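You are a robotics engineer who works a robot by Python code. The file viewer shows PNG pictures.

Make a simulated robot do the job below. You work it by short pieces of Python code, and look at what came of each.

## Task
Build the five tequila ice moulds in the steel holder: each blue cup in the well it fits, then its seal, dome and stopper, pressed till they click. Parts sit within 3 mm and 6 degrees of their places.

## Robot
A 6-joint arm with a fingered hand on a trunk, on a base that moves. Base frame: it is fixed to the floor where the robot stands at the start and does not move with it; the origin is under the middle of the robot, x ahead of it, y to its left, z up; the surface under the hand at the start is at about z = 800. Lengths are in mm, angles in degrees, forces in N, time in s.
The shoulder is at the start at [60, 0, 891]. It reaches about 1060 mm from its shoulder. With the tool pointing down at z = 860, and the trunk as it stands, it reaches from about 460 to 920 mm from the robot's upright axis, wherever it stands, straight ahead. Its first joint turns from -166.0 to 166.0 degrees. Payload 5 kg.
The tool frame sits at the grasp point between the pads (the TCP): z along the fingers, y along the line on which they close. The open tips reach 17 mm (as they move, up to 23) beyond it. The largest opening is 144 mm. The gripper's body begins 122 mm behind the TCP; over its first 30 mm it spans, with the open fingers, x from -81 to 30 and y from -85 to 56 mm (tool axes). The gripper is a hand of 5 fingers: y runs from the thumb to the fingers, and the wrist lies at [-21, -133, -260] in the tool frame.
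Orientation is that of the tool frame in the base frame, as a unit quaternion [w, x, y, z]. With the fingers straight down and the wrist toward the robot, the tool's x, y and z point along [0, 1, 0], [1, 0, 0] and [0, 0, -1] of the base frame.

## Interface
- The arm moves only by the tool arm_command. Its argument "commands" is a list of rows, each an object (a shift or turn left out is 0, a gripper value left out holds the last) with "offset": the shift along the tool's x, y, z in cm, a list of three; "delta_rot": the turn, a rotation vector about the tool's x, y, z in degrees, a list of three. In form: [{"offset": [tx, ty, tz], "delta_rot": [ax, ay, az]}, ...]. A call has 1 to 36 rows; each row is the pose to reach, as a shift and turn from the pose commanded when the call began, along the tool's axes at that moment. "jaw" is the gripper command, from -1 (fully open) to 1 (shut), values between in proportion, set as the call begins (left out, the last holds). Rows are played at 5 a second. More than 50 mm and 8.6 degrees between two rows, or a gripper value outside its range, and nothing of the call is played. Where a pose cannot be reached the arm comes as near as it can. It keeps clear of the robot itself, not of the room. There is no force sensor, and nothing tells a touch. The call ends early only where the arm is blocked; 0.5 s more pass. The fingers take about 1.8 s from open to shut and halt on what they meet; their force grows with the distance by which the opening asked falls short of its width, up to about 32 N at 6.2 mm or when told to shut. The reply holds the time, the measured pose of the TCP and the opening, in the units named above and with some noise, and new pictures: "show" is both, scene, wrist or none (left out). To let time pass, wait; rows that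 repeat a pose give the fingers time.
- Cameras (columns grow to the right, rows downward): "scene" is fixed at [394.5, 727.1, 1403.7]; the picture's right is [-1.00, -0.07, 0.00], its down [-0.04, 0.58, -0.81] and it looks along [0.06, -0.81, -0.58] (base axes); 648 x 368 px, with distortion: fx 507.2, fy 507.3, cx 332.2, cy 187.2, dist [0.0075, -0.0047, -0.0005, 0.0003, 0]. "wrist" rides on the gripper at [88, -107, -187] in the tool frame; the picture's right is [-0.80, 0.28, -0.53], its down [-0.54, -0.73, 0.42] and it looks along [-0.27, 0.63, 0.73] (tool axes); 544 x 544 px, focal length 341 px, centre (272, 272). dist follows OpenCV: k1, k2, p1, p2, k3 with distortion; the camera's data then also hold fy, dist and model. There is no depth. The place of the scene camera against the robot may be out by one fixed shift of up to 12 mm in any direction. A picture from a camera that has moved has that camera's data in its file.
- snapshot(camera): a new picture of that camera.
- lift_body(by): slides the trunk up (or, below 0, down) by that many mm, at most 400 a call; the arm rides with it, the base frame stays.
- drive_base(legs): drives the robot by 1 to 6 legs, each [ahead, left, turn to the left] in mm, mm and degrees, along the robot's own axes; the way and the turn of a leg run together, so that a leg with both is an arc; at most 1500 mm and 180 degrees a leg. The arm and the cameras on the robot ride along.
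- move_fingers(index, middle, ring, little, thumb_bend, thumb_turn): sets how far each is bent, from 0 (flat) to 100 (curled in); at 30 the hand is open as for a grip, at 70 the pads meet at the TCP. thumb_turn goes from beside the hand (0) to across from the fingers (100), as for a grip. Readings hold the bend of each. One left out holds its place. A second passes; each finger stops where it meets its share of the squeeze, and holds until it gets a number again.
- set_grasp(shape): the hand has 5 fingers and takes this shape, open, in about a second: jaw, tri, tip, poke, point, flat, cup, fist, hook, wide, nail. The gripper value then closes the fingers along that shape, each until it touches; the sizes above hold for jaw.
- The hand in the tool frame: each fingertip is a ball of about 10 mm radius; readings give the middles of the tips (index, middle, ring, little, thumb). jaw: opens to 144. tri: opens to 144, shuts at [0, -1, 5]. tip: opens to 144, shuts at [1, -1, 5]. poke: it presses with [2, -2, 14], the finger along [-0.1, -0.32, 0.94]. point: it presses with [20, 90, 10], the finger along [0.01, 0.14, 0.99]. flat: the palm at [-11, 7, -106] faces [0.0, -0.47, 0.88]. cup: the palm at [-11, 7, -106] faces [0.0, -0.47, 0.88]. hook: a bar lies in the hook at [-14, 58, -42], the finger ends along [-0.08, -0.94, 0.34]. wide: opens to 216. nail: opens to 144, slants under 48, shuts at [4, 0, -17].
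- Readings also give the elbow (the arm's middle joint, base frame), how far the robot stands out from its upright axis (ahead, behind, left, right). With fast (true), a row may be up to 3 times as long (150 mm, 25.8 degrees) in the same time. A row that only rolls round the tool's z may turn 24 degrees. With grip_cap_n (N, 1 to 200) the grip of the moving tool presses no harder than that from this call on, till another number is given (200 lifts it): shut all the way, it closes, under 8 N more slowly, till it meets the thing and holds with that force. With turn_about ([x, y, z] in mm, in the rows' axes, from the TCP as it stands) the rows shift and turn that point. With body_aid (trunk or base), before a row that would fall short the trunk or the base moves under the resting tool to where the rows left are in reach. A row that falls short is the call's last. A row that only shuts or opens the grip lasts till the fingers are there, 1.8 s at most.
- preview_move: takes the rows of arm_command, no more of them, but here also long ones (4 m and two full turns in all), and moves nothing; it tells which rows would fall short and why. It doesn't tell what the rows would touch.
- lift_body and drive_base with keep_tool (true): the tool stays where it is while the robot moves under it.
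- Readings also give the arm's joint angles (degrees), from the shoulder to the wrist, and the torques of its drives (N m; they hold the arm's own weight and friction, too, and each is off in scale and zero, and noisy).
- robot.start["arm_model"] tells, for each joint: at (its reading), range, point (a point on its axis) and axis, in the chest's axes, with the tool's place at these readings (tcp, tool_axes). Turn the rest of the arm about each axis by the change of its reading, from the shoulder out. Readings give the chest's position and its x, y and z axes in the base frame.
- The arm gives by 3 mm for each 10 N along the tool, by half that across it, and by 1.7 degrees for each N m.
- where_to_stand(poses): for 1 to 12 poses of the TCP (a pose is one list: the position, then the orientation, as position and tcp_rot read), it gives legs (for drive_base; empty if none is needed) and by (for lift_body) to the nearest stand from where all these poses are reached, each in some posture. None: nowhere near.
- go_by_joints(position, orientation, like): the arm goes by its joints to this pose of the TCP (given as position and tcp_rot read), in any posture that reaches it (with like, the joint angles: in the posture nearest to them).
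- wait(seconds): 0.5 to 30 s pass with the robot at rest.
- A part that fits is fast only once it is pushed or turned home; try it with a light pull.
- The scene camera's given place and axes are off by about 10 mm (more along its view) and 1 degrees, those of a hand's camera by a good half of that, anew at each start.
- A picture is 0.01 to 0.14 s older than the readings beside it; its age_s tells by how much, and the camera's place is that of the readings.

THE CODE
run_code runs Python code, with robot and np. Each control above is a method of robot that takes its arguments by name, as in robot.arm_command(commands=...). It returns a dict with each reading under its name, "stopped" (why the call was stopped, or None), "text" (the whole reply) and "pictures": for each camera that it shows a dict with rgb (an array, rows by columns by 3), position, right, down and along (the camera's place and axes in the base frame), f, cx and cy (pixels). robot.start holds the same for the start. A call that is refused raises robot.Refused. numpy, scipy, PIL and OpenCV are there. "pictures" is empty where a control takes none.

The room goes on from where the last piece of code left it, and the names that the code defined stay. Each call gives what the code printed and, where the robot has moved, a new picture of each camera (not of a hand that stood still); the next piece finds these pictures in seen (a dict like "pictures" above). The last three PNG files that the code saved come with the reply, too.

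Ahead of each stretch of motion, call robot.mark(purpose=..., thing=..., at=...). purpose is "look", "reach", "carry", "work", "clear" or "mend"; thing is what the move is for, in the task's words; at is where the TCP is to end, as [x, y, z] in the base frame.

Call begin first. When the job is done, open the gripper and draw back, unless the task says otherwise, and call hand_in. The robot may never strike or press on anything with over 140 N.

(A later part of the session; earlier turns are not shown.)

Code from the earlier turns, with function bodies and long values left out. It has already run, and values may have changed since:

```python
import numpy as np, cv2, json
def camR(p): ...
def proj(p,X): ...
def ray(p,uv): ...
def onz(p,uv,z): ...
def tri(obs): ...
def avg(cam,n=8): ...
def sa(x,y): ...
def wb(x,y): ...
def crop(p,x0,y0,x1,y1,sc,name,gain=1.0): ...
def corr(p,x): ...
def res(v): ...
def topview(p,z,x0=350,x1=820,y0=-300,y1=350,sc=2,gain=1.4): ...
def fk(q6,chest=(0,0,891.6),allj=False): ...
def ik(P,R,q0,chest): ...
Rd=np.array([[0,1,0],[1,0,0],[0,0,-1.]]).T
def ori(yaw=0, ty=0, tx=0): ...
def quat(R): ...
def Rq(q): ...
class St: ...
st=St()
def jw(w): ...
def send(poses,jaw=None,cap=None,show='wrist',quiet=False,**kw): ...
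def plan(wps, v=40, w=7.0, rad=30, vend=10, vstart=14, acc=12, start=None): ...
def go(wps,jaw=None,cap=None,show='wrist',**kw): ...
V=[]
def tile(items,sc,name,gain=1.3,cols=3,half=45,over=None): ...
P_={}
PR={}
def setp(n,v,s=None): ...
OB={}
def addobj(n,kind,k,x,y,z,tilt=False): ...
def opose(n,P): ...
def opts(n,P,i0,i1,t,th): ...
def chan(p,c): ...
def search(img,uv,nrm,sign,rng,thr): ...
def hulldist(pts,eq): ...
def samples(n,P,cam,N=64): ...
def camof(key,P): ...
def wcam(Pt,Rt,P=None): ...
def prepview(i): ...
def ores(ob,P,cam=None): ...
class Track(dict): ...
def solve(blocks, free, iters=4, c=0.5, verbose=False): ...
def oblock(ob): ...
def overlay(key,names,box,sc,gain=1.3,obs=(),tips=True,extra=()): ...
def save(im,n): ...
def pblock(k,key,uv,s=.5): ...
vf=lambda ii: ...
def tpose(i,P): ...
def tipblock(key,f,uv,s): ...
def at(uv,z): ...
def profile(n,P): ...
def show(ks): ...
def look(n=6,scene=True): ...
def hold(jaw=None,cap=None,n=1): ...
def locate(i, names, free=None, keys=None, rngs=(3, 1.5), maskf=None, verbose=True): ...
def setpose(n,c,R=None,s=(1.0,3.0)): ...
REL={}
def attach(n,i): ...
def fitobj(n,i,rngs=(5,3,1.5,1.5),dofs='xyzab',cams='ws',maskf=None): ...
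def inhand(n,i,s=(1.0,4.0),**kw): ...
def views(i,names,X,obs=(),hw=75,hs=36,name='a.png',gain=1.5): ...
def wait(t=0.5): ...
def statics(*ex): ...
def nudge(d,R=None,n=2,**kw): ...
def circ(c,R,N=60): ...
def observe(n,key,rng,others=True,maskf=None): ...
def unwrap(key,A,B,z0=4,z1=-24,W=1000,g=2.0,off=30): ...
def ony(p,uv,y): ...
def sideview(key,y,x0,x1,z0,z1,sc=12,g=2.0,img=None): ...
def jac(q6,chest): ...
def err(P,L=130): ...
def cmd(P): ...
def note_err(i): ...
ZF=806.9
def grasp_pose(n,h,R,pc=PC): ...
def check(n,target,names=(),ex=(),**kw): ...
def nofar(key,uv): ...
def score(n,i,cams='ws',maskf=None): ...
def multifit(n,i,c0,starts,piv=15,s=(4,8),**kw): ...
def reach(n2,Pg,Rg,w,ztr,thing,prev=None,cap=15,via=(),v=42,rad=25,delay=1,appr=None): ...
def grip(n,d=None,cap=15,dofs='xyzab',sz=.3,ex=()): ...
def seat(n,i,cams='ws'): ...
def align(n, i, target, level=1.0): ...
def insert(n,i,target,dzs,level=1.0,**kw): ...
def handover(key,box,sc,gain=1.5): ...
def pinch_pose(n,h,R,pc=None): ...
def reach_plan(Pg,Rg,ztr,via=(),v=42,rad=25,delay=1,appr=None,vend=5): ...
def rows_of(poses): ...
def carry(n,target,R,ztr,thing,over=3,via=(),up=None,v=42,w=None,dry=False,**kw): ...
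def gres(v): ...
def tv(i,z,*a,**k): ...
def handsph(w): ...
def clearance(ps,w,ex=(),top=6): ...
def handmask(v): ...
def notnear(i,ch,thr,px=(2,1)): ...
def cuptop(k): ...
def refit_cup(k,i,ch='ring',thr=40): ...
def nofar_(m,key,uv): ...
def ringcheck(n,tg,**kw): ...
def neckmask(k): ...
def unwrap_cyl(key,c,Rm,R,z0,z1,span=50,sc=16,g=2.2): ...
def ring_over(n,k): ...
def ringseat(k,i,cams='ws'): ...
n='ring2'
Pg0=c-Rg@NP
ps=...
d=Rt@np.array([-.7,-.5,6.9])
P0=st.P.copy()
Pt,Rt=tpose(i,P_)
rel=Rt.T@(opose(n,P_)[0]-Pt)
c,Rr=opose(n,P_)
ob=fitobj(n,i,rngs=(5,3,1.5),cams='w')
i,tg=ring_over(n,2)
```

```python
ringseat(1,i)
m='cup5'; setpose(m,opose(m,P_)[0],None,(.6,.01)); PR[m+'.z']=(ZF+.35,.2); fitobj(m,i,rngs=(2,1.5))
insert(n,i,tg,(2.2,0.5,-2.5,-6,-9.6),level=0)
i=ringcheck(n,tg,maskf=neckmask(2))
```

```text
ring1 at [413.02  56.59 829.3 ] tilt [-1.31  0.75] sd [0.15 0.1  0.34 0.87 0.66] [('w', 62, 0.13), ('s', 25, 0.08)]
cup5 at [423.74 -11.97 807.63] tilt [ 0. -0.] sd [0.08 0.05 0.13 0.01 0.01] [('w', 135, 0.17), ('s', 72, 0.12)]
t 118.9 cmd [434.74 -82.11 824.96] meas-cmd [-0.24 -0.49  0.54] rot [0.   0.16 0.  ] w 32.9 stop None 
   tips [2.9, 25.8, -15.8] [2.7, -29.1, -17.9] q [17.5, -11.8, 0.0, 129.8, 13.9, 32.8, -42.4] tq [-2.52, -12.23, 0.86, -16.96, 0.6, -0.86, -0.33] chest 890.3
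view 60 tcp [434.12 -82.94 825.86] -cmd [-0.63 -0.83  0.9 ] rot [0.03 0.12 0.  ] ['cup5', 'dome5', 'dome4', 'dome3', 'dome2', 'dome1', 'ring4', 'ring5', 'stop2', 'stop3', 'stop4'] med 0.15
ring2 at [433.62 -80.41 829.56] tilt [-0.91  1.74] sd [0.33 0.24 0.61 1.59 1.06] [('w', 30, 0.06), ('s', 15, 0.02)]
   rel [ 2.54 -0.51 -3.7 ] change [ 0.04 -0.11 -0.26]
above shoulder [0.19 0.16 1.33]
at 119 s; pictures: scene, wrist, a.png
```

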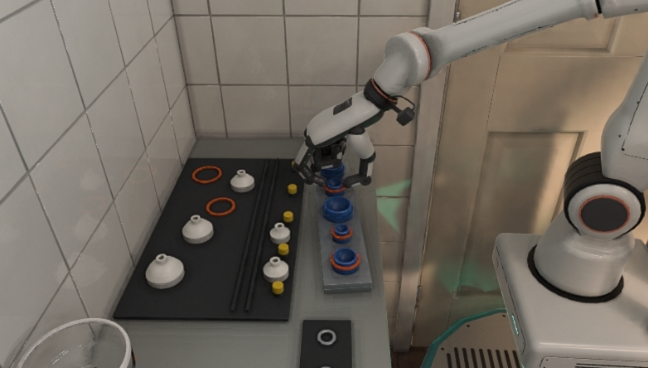

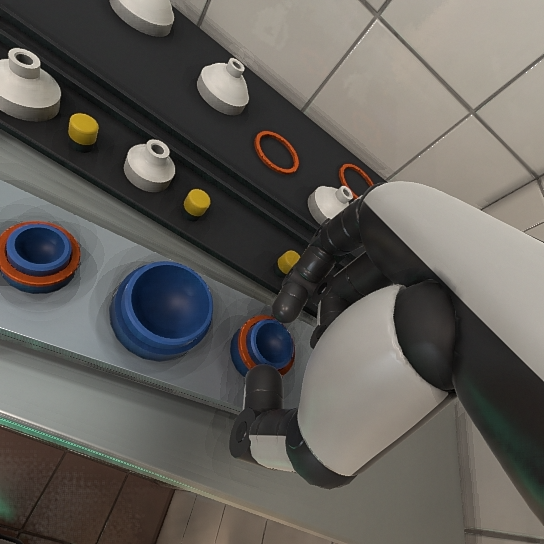

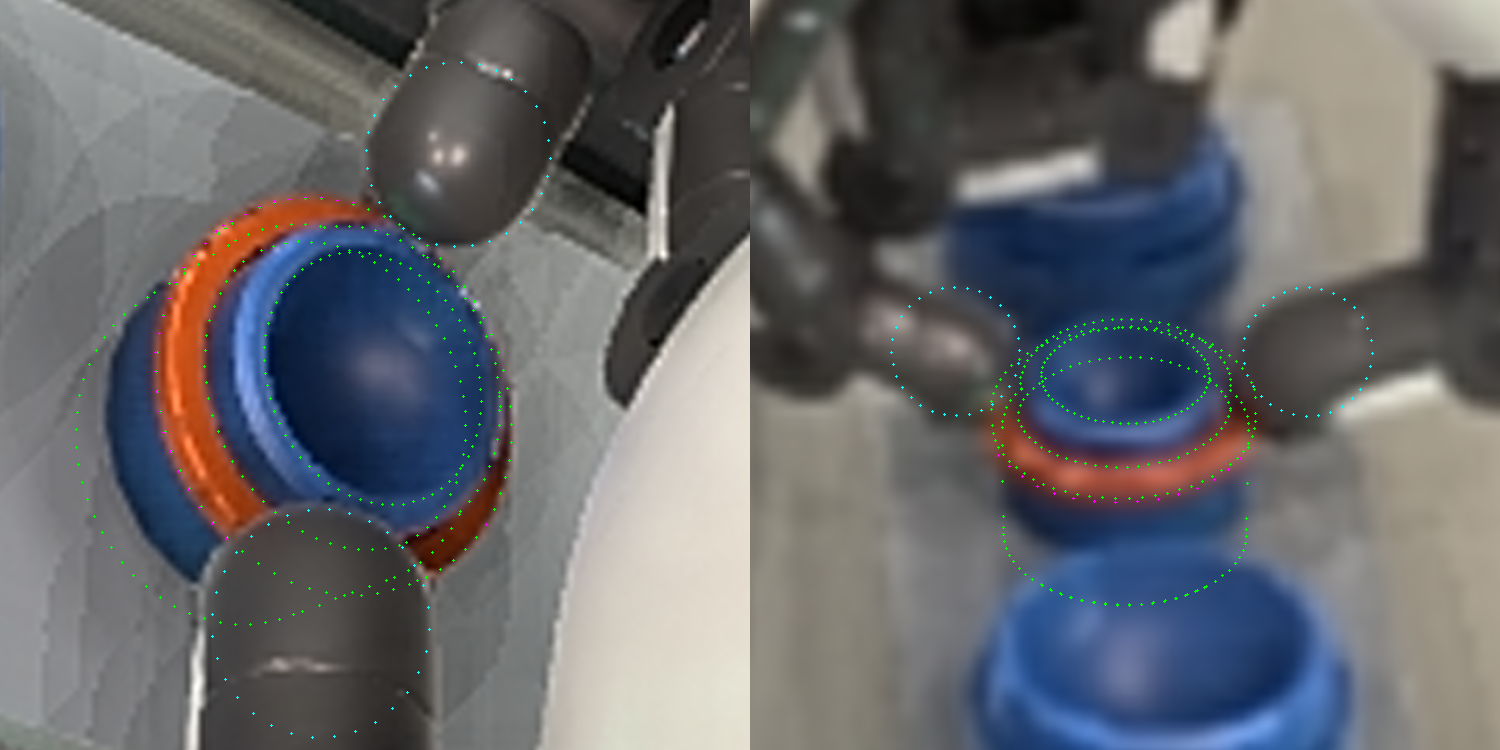

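```python
for m in('ring2','cup2'): OB[m]['hide']=True
n='ring4'; c=opose(n,P_)[0]; NP=np.array([1.5,-1.1,-3.5])
for yaw in(-10,-15,-20,-25,-30): Rg=ori(yaw); print(yaw,clearance([(c-Rg@NP,Rg)],49,[n],3))
Rg=ori(-22); Pg0=c-Rg@NP
Pg=cmd(Pg0+[0,0,26])
ps=[(st.P,st.R)]*2+plan([(np.r_[st.P[:2],860],st.R),(np.r_[Pg[:2],860],Rg),(Pg,Rg)],v=40,w=7.8,vend=7,vstart=7,rad=22)
print(len(ps),clearance(ps[3:],48,[n,'ring2']))
robot.mark(purpose='reach',thing='seal',at=[float(x) for x in Pg0])
send(ps,jaw=jw(47.5))
i=look(12); locate(i,statics(n)); note_err(i)
setpose(n,c,None,(1,.3)); PR[n+'.z']=(c[2],.2); ob=fitobj(n,i,rngs=(3,1.5))
Pt,Rt=tpose(i,P_); print('ring in tool',Rt.T@(opose(n,P_)[0]-Pt))
views(i,[n],c+[0,0,15],ob,hw=85,hs=45,gain=2)
```

```text
-10 {'ribB': (1.2, 0, 11), 'dome3': (19.0, 0, 24), 'ribA': (19.1, 0, 11)}
-15 {'ribB': (2.1, 0, 11), 'dome3': (17.0, 0, 24), 'ribA': (20.5, 0, 11)}
-20 {'ribB': (3.4, 0, 11), 'dome3': (15.9, 0, 24), 'ribA': (22.2, 0, 11)}
-25 {'ribB': (5.1, 0, 11), 'dome3': (15.6, 0, 24), 'ribA': (24.5, 0, 11)}
-30 {'ribB': (7.2, 0, 11), 'dome3': (9.9, 0, 23), 'ribA': (27.1, 0, 11)}
13 {'cup2': (19.2, 0, 9), 'ribB': (27.1, 9, 11), 'wall': (31.6, 8, 4), 'stop4': (33.9, 0, 2), 'dome3': (34.6, 9, 23), 'holder': (35.2, 0, 9)}
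t 123.3 cmd [652.1  -31.65 828.03] meas-cmd [ 0.7  -1.45  0.87] rot [ 0.1   0.06 -0.02] w 44.9 stop None 
   tips [1.6, 34.5, -16.1] [1.9, -35.5, -18.1] q [0.3, 19.4, 0.0, 93.3, -33.4, 40.0, 26.8] tq [-1.52, -27.56, 0.47, -18.29, -0.8, -1.37, -0.23] chest 890.6
view 61 tcp [653.16 -32.55 827.96] -cmd [ 1.05 -0.9  -0.06] rot [ 0.06  0.06 -0.07] ['dome4'] med 0.1
ring4 at [651.14 -30.43 805.52] tilt [-0.13 -0.09] sd [0.1  0.12 0.17 0.22 0.25] [('w', 98, 0.17), ('s', 56, 0.08)]
ring in tool [ 1.2  -2.63 22.45]
at 123 s; pictures: scene, wrist, a.png
```

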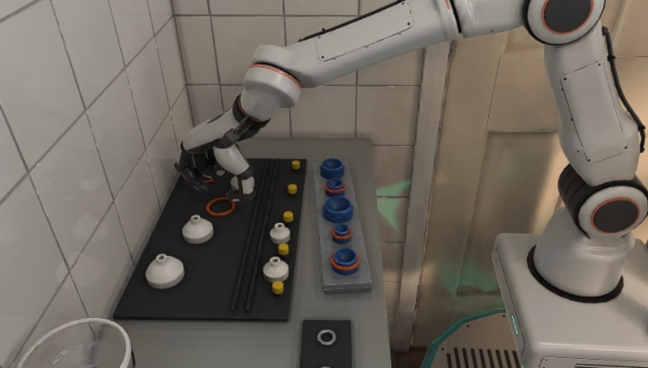

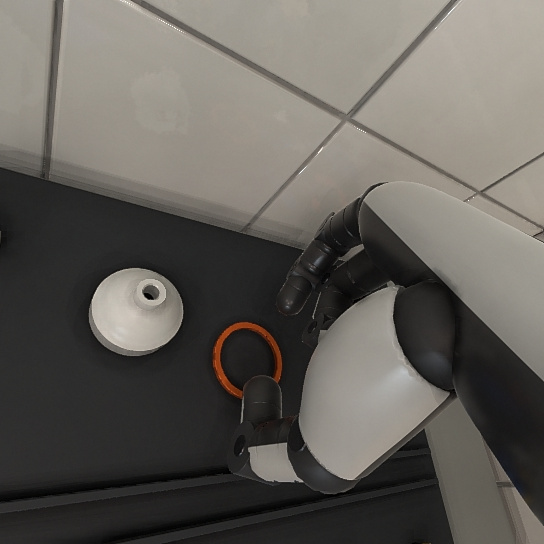

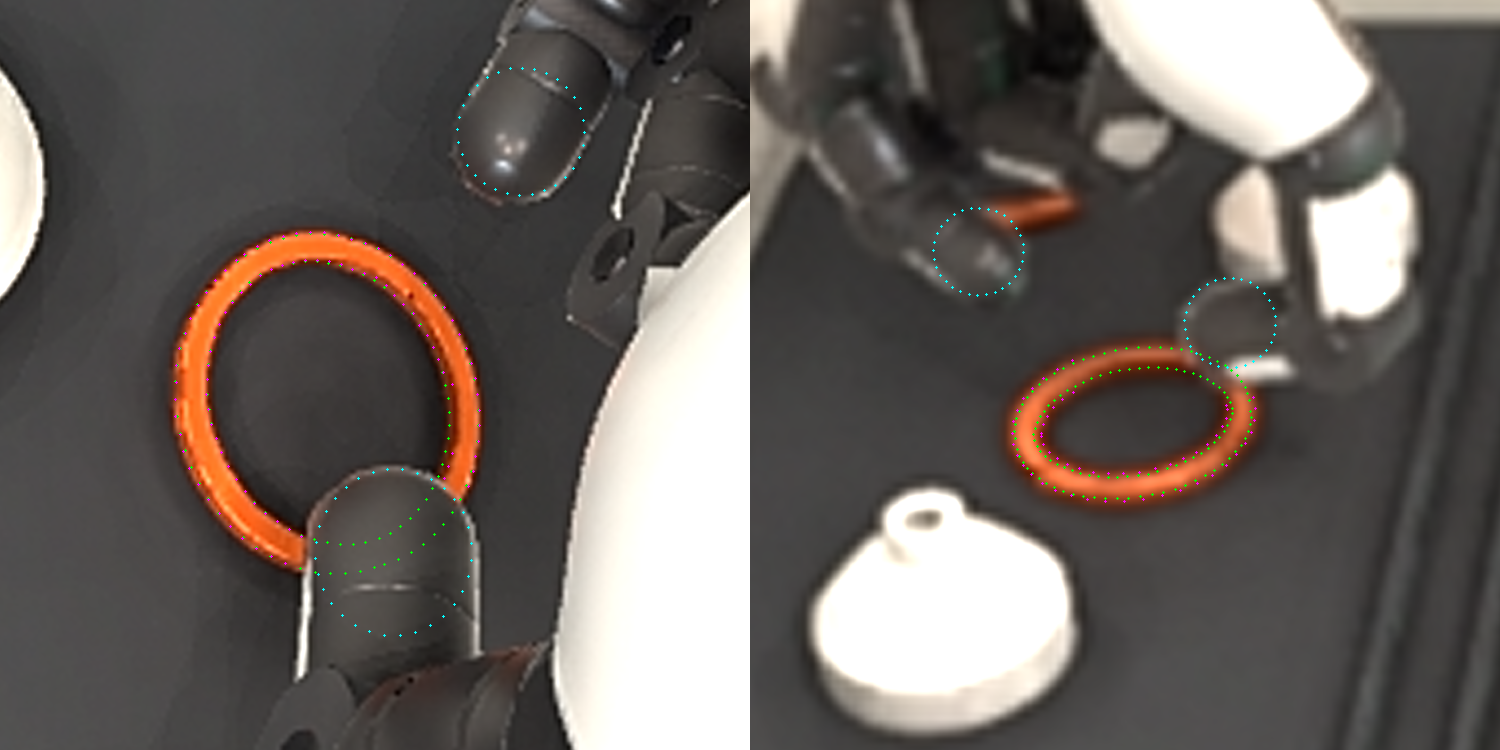

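```python
send([(st.P+Rt@np.array([-.3,-1.5,0]),st.R)]*3,jaw=jw(51.5))
i=look(12); locate(i,statics()); print(st.last['fingertips'],st.last['bend'])
Pt,Rt=tpose(i,P_); print('ring in tool',Rt.T@(opose(n,P_)[0]-Pt))
tile([(V[j]['w'],(275,350)) for j in (44,61,i)],5,'a.png',gain=2.2,half=52)
save(handover((i,'s'),(160,110,290,230),8,2.2),'b.png')
```

```text
t 123.9 cmd [650.6  -31.37 828.03] meas-cmd [ 1.1  -1.13  1.07] rot [ 0.1   0.06 -0.02] w 50.8 stop None 
   tips [1.5, 35.6, -12.6] [1.6, -37.3, -15.1] q [0.3, 19.2, 0.0, 93.5, -33.5, 39.9, 26.9] tq [-1.84, -26.14, 0.59, -19.28, -0.82, -1.28, -0.32] chest 890.6
view 62 tcp [652.11 -32.49 828.02] -cmd [ 1.51 -1.12 -0.01] rot [ 0.07  0.06 -0.05] ['dome4', 'ring4'] med 0.13
[[1.5, 35.6, -12.6], [-11.8, -5.0, -67.0], [-35.6, -10.2, -77.9], [-50.6, -12.7, -87.7], [1.6, -37.3, -15.1]] [63.0, 93.0, 95.0, 96.0, 45.0, 100.0]
ring in tool [ 1.53 -1.64 22.5 ]
at 124 s; pictures: scene, wrist, a.png, b.png
```

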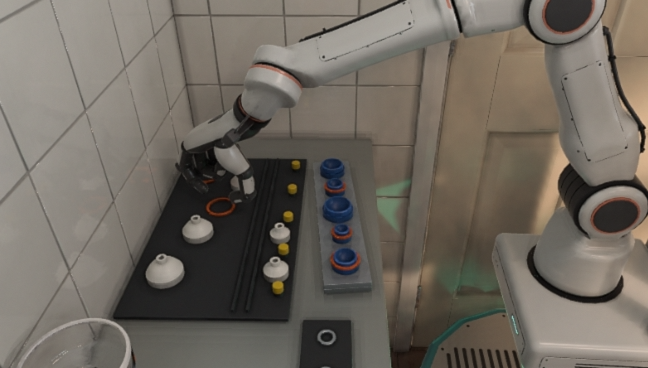

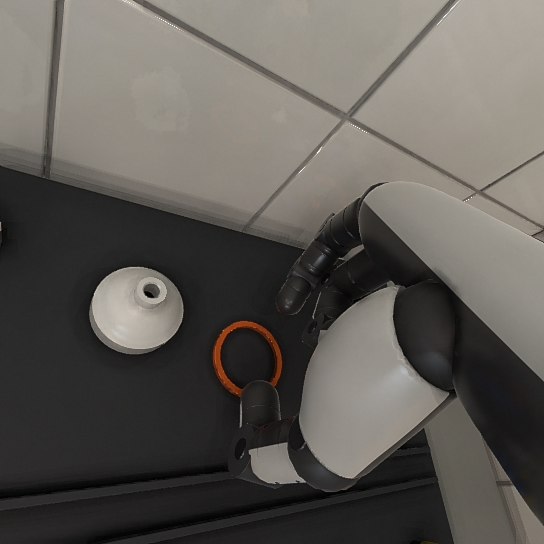

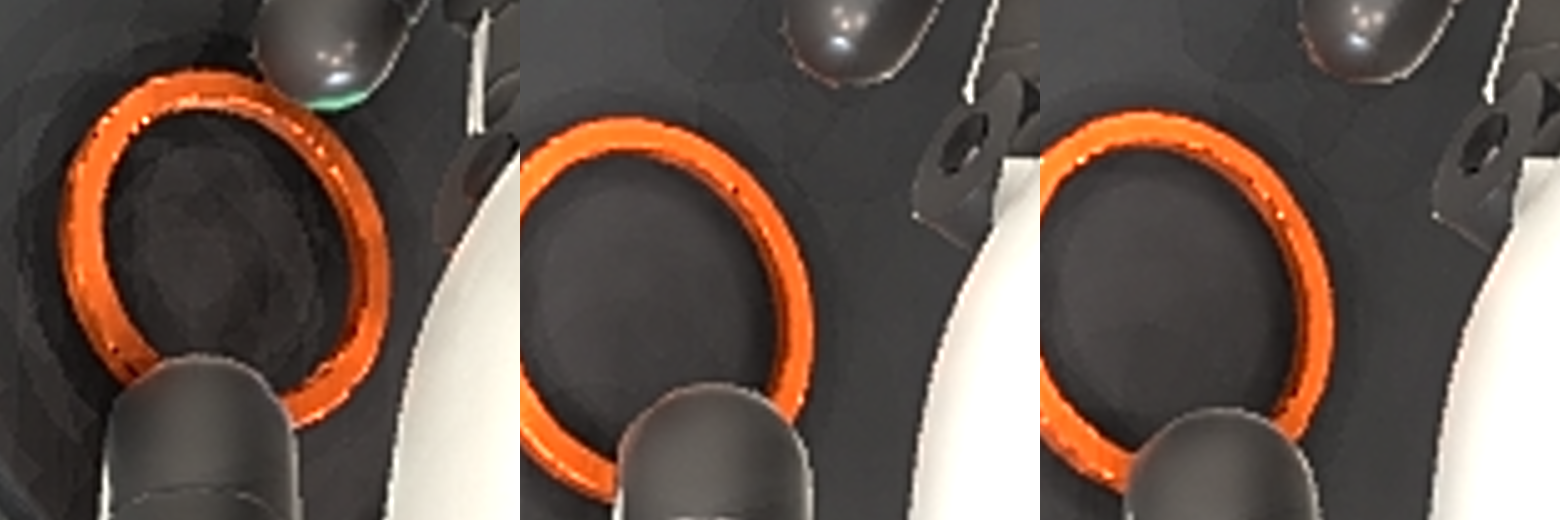

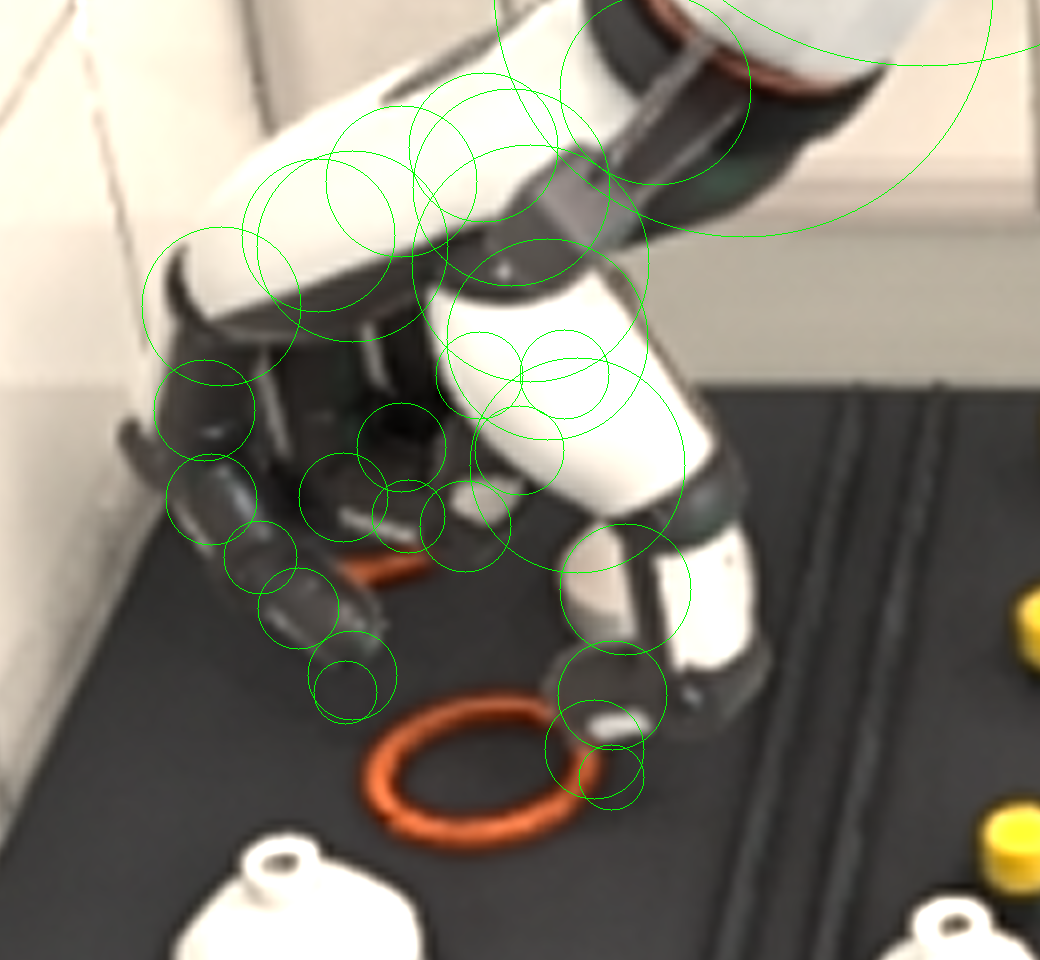

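```python
P0=st.P.copy(); d=Rt@np.array([0,-.6,0])
send([(P0+d+[0,0,-z],st.R) for z in (3,10,17,21)],jaw=jw(47.9))
i=look(12); locate(i,statics()); print(st.last['fingertips'],st.last['bend'])
Pt,Rt=tpose(i,P_); print('ring in tool',Rt.T@(opose(n,P_)[0]-Pt))
def nailmarks(i,OD,zt=-3.4,yc=-1.1):
    Pt,Rt=tpose(i,P_); return [Pt+np.array([[x,yc+s*OD/2,zt] for x in np.arange(-4,8.1,1)])@Rt.T for s in(1,-1)]
tile([(V[j]['w'],(275,350)) for j in (44,61,i)],5,'a.png',gain=2.2,half=52)
```

```text
t 125.2 cmd [650.04 -31.14 807.03] meas-cmd [ 0.86 -0.46 -0.83] rot [ 0.1   0.06 -0.02] w 42.5 stop None 
   tips [1.7, 33.2, -16.2] [2.9, -34.1, -17.5] q [0.2, 20.3, 0.0, 95.3, -34.5, 37.0, 29.9] tq [-1.72, -26.97, 0.73, -18.04, -0.85, -1.46, -0.22] chest 890.6
view 63 tcp [651.37 -31.75 805.93] -cmd [ 1.32 -0.61 -1.1 ] rot [ 0.02  0.05 -0.03] ['dome4', 'ring4'] med 0.12
[[1.7, 33.2, -16.2], [-11.7, -6.0, -71.9], [-34.6, -10.0, -82.4], [-51.5, -11.4, -90.8], [2.9, -34.1, -17.5]] [68.0, 95.0, 97.0, 98.0, 48.0, 100.0]
ring in tool [ 1.14 -0.7   0.41]
at 125 s; pictures: scene, wrist, a.png
```

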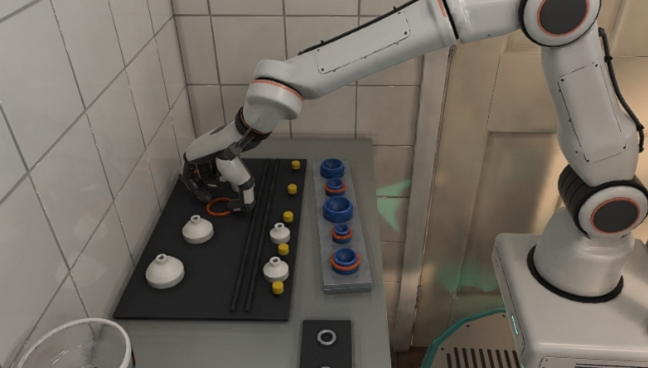

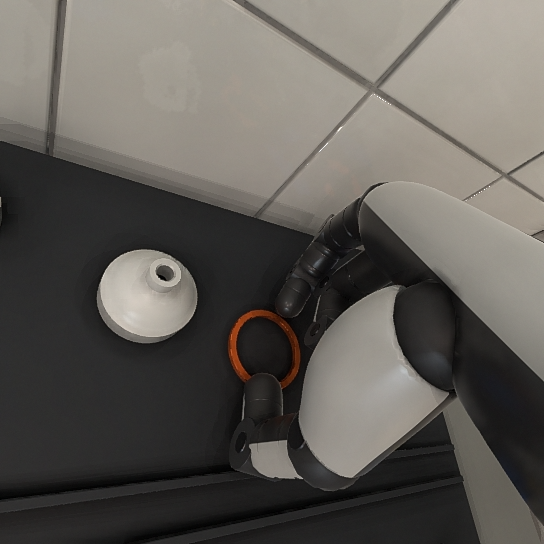

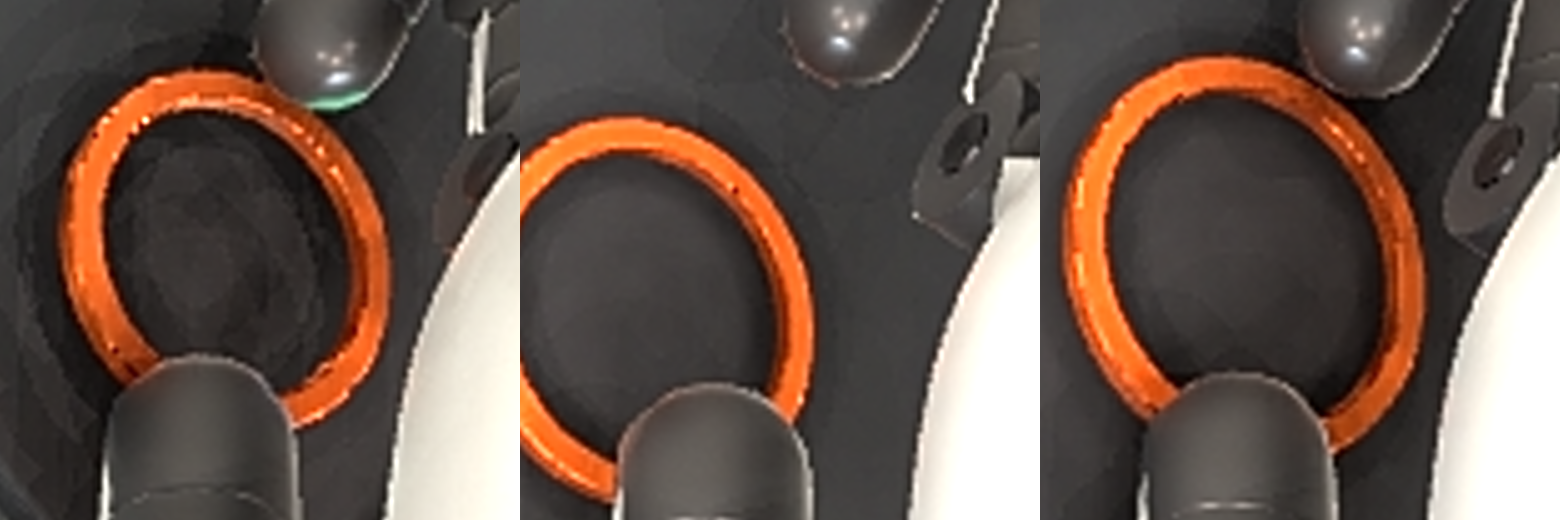

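```python
P0=st.P.copy()
send([(P0+[0,0,-z],st.R) for z in (0,0,2.2,4.6)],jaw=jw(51.3))
i=look(8); locate(i,statics(n)); print(st.last['fingertips']); ob=fitobj(n,i,rngs=(3,1.5)); Pt,Rt=tpose(i,P_); print('ring in tool',Rt.T@(opose(n,P_)[0]-Pt))
views(i,[n],c,ob,hw=60,hs=30,gain=2)
```

```text
t 126.7 cmd [650.04 -31.14 802.43] meas-cmd [ 2.06 -0.56  2.57] rot [ 0.1  -0.35 -0.17] w 50.1 stop None 
   tips [2.8, 35.6, -14.2] [1.0, -37.7, -14.7] q [0.2, 20.4, 0.0, 95.5, -34.8, 36.3, 30.8] tq [-3.09, -23.8, 0.9, -15.9, -0.51, -1.11, -0.27] chest 890.6
view 64 tcp [652.22 -32.14 804.42] -cmd [ 2.17 -1.    1.99] rot [ 0.12 -0.34 -0.23] ['dome4'] med 0.11
[[2.8, 35.6, -14.2], [-11.4, -5.0, -67.0], [-35.5, -10.0, -77.8], [-50.7, -11.0, -87.6], [1.0, -37.7, -14.7]]
ring4 at [650.95 -30.22 805.56] tilt [ 0.   -0.08] sd [0.1  0.12 0.17 0.21 0.24] [('w', 100, 0.11), ('s', 32, 0.1)]
ring in tool [ 1.3  -1.9  -1.14]
at 127 s; pictures: scene, wrist, a.png
```

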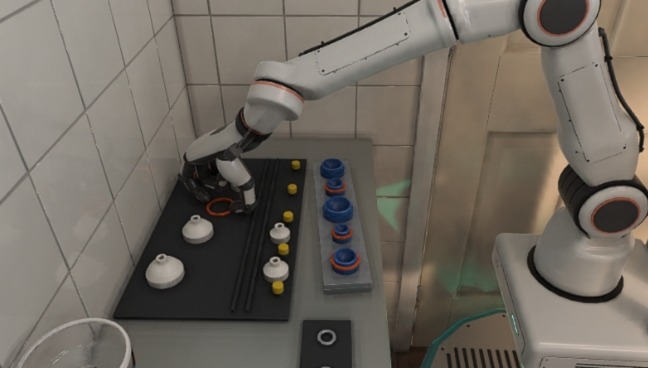

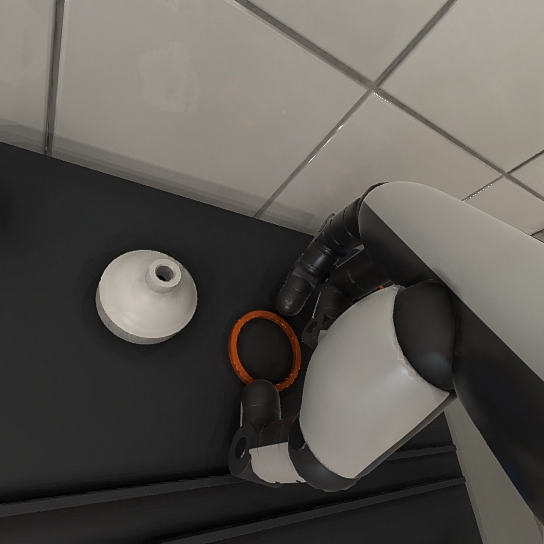

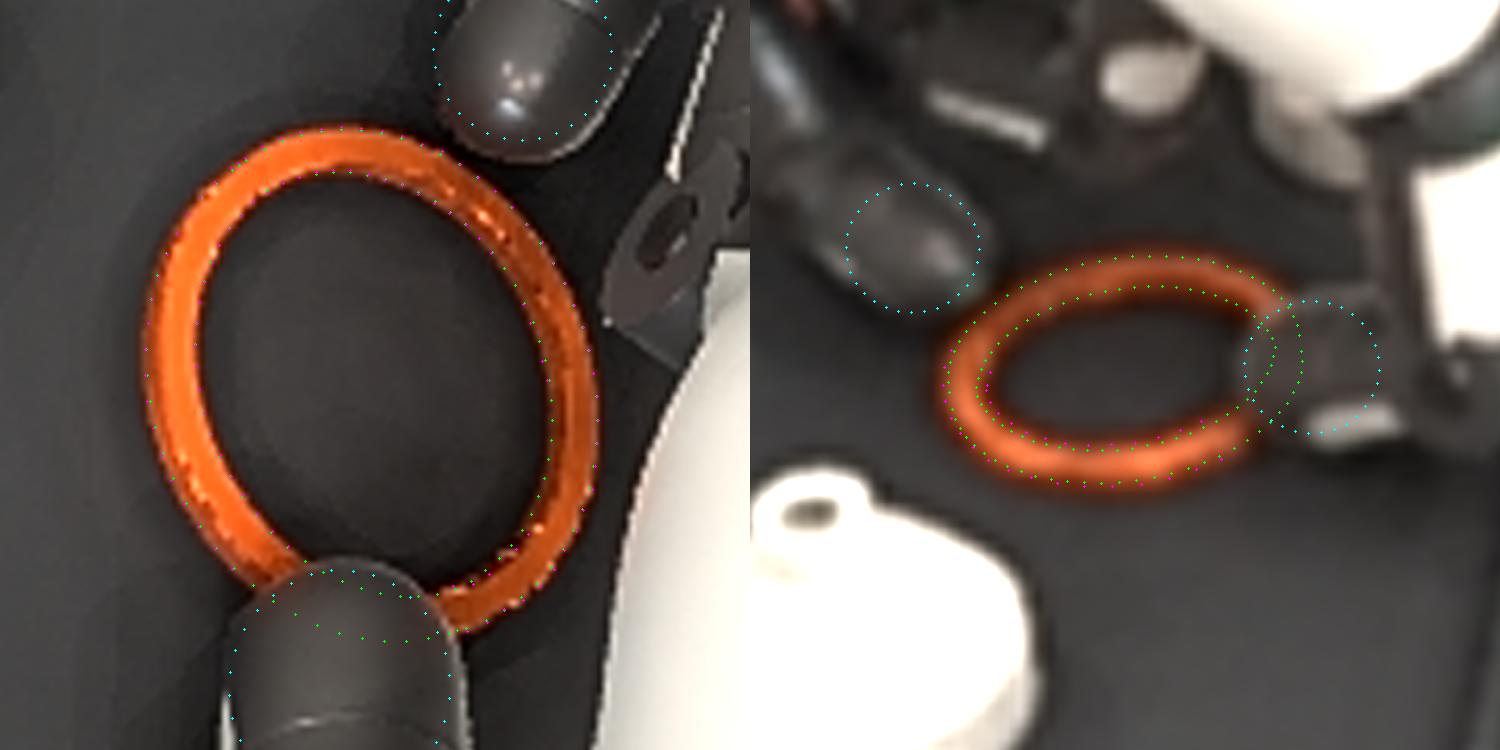

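```python
import inspect
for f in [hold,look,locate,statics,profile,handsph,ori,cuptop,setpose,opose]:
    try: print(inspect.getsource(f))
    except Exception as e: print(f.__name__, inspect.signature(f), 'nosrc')
robot.mark(purpose='reach',thing='seal 4',at=[float(x) for x in st.P])
hold(jaw=1,cap=5)
i=look(12); locate(i,statics(n))
c,R=opose(n,P_); setpose(n,c,R,(1.5,3)); ob=fitobj(n,i,rngs=(4,2,1.5)); attach(n,i); print('rel',REL[n][0], tpose(i,P_)[0])
views(i,[n],opose(n,P_)[0],ob,hw=70,hs=32)
```

```text
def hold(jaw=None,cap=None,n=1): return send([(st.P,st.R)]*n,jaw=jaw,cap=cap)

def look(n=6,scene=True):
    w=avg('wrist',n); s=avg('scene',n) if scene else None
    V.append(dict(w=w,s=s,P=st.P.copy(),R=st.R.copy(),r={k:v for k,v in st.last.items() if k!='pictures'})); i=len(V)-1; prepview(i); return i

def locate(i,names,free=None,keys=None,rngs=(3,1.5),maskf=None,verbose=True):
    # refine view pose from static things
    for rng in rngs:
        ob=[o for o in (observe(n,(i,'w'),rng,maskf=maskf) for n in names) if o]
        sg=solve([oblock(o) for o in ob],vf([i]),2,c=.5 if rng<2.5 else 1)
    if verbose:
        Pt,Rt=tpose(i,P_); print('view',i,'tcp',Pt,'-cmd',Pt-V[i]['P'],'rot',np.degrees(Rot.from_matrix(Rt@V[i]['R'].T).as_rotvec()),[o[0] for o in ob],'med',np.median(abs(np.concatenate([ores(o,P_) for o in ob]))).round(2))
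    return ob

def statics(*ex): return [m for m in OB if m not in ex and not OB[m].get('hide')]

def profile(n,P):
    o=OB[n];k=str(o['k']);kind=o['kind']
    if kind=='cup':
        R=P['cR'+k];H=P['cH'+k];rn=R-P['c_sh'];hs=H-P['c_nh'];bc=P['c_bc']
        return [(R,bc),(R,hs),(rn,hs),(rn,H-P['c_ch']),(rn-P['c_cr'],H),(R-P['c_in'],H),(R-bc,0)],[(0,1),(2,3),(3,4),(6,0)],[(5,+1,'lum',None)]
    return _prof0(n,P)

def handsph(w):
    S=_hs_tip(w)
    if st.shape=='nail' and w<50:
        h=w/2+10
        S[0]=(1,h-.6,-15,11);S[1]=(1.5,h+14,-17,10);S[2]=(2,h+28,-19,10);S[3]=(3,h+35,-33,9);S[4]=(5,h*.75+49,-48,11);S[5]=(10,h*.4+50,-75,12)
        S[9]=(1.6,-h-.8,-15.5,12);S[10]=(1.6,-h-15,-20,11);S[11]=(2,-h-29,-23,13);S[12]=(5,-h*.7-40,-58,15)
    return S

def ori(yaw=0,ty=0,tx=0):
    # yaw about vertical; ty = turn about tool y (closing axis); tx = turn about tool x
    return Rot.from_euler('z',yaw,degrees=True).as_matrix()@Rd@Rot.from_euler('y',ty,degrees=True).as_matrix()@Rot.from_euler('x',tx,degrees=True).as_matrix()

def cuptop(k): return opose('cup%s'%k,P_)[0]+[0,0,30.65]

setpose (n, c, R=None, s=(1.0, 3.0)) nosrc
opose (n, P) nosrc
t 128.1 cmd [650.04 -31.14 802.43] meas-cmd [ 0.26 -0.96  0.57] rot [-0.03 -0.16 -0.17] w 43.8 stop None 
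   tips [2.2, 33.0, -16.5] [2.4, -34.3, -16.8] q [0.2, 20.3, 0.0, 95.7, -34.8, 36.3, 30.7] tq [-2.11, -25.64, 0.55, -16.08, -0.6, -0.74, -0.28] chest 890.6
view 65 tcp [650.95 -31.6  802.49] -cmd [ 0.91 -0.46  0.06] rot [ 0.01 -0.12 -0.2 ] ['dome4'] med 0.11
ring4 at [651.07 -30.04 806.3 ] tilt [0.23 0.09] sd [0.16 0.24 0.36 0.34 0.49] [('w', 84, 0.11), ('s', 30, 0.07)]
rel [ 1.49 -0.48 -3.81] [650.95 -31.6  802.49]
at 128 s; pictures: scene, wrist, a.png
```

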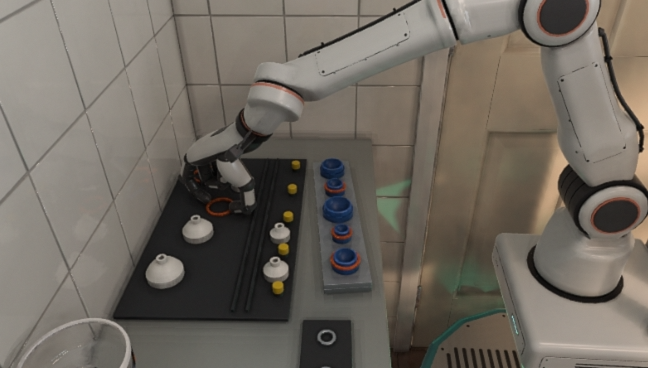

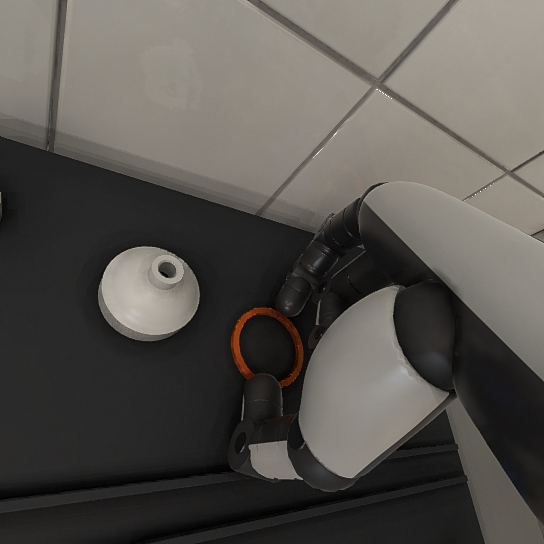

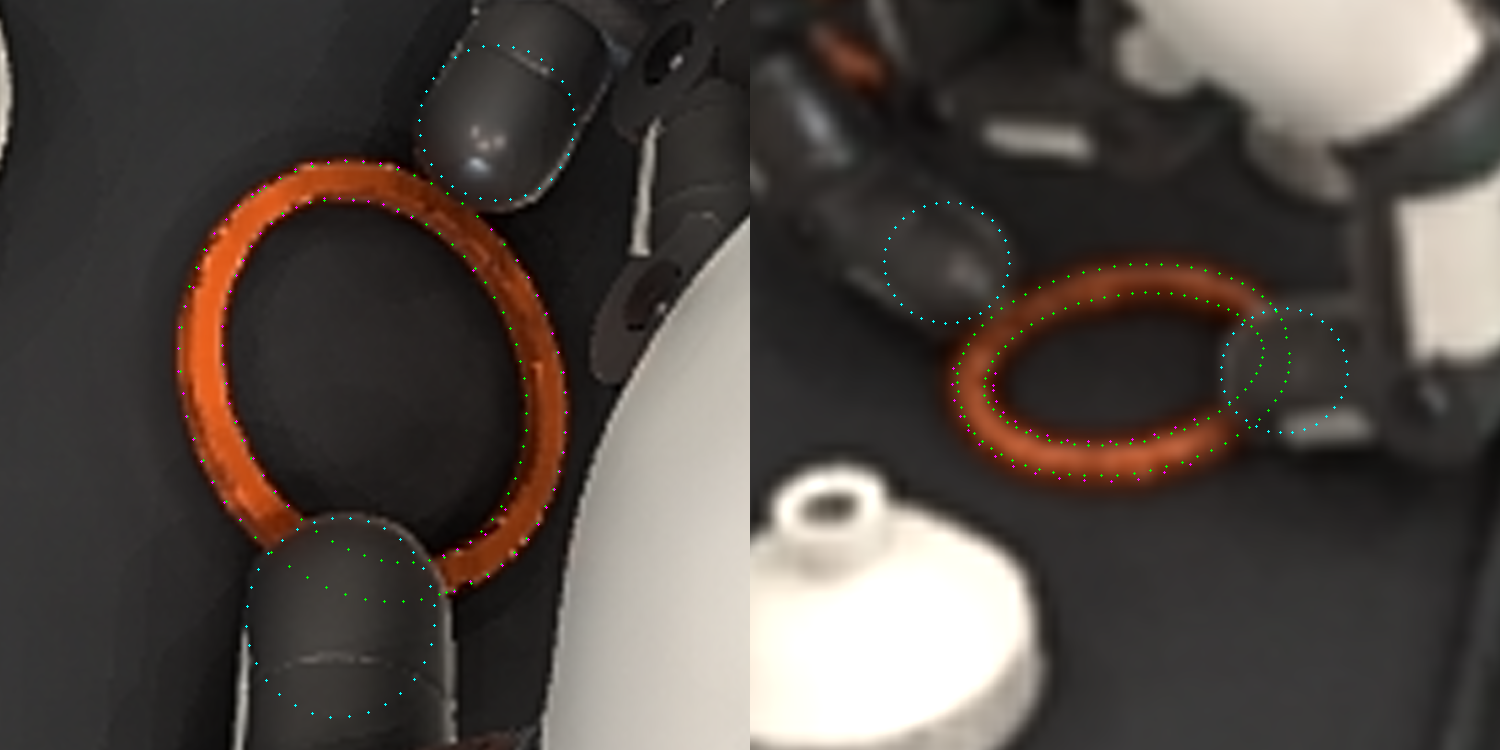

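```python
ps=carry(n,cuptop(4),ori(0),860,'seal',over=3.5,rad=22,v=34,dry=True)
print(np.array([p for p,_ in ps]).round(0))
cl=clearance(ps[2:],44,[n]); print(cl)
if min(v[0] for v in cl.values())>2:
    carry(n,cuptop(4),ori(0),860,'seal 4',over=3.5,rad=22,v=34)
    i,tg=ring_over(n,4)
```

```text
13 {'cup4': (5.8, 12, 9), 'ribB': (10.5, 0, 11), 'dome3': (21.1, 0, 23), 'holder': (24.1, 12, 9), 'stop5': (26.7, 12, 2), 'ribA': (27.0, 0, 11)}
[[ 650.  -31.  810.]
 [ 650.  -31.  828.]
 [ 646.  -33.  853.]
 [ 625.  -45.  860.]
 [ 598.  -61.  860.]
 [ 571.  -76.  860.]
 [ 544.  -92.  860.]
 [ 517. -107.  860.]
 [ 490. -123.  860.]
 [ 463. -138.  860.]
 [ 446. -148.  855.]
 [ 445. -149.  841.]
 [ 445. -149.  837.]]
{'cup4': (5.9, 10, 9), 'holder': (24.1, 10, 9), 'stop5': (26.7, 10, 2), 'dome3': (30.9, 3, 1), 'cup2': (34.0, 5, 11), 'ring2': (37.1, 6, 9)}
13 {'cup4': (5.8, 12, 9), 'ribB': (10.5, 0, 11), 'dome3': (21.1, 0, 23), 'holder': (24.1, 12, 9), 'stop5': (26.7, 12, 2), 'ribA': (27.0, 0, 11)}
t 131.8 cmd [ 444.58 -148.85  837.32] meas-cmd [0.62 0.95 0.78] rot [-0.16  0.32  0.  ] w 43.0 stop None 
   tips [1.6, 32.1, -15.5] [2.4, -34.3, -16.8] q [26.5, -6.9, 0.0, 123.3, 19.2, 38.6, -56.8] tq [-2.24, -14.31, 0.41, -17.55, 1.03, -0.68, -0.27] chest 890.4
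view 66 tcp [ 444.94 -149.56  838.19] -cmd [ 0.36 -0.7   0.87] rot [-0.04  0.21  0.01] ['cup5', 'dome4', 'dome3', 'dome1', 'ring5', 'stop3', 'stop4'] med 0.15
ring4 at [ 444.73 -148.19  841.  ] tilt [0.87 1.  ] sd [0.18 0.15 0.29 0.32 0.37] [('w', 110, 0.14), ('s', 45, 0.23)]
   rel [ 1.37 -0.22 -2.8 ] change [-0.12  0.26  1.01]
cup4 at [ 443.01 -148.87  807.22] tilt [ 0. -0.] sd [0.12 0.17 0.1  0.01 0.01] [('w', 44, 0.23)]
to target [-1.62 -0.79 -3.12]
at 132 s; pictures: scene, wrist, a.png
```

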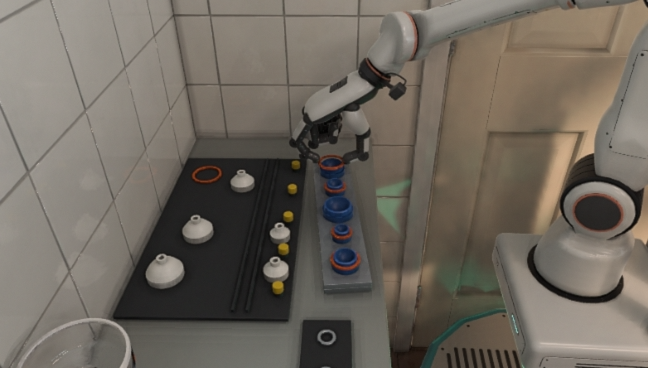

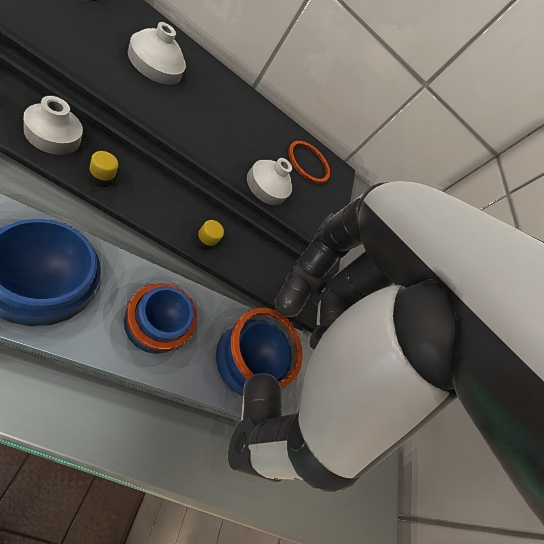

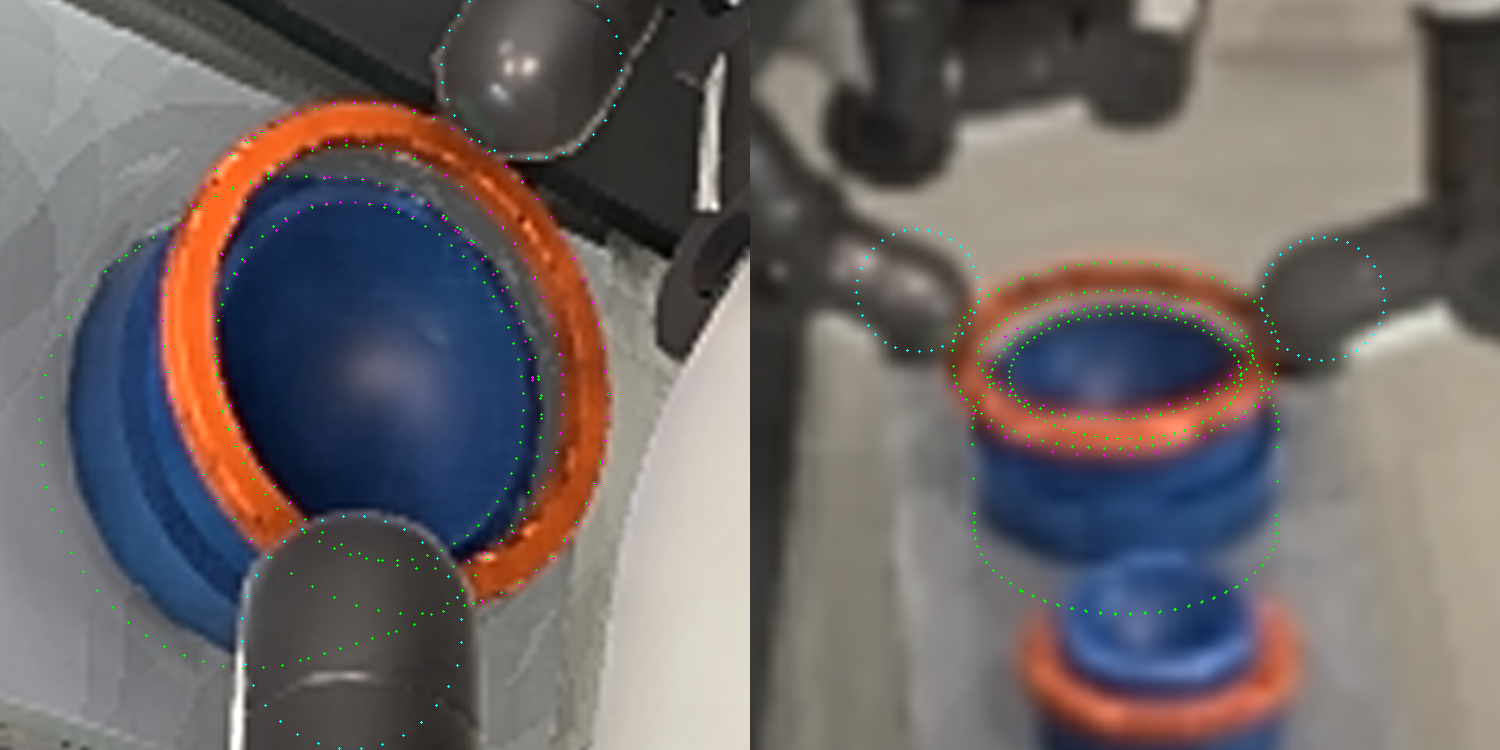

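```python
robot.mark(purpose='carry',thing='seal 4',at=[443.,-149.6,824.5])
insert(n,i,tg,(2.2,0.5,-2.5,-6,-9.6),level=0)
i=ringcheck(n,tg,maskf=neckmask(4))
```

```text
t 133.1 cmd [ 442.96 -149.64  824.6 ] meas-cmd [ 0.84 -1.16  2.3 ] rot [-0.16  0.16  0.  ] w 43.3 stop None 
   tips [1.6, 32.1, -15.5] [2.4, -34.3, -16.8] q [26.9, -6.3, 0.0, 124.5, 21.6, 36.8, -58.7] tq [-2.05, -12.68, 0.74, -15.74, 0.66, -0.51, -0.4] chest 890.5
view 67 tcp [ 442.98 -151.15  826.  ] -cmd [ 0.02 -1.51  1.4 ] rot [-0.05  0.08 -0.02] ['cup5', 'dome4', 'dome3', 'dome1', 'ring5', 'stop3', 'stop4'] med 0.16
ring4 at [ 442.49 -149.65  829.17] tilt [-0.92 -0.06] sd [0.31 0.24 0.52 1.28 1.06] [('w', 33, 0.13), ('s', 14, 0.1)]
   rel [ 1.49 -0.49 -3.18] change [ 0.12 -0.27 -0.37]
above shoulder [-0.62 -0.68  0.95]
at 133 s; pictures: scene, wrist, a.png
```

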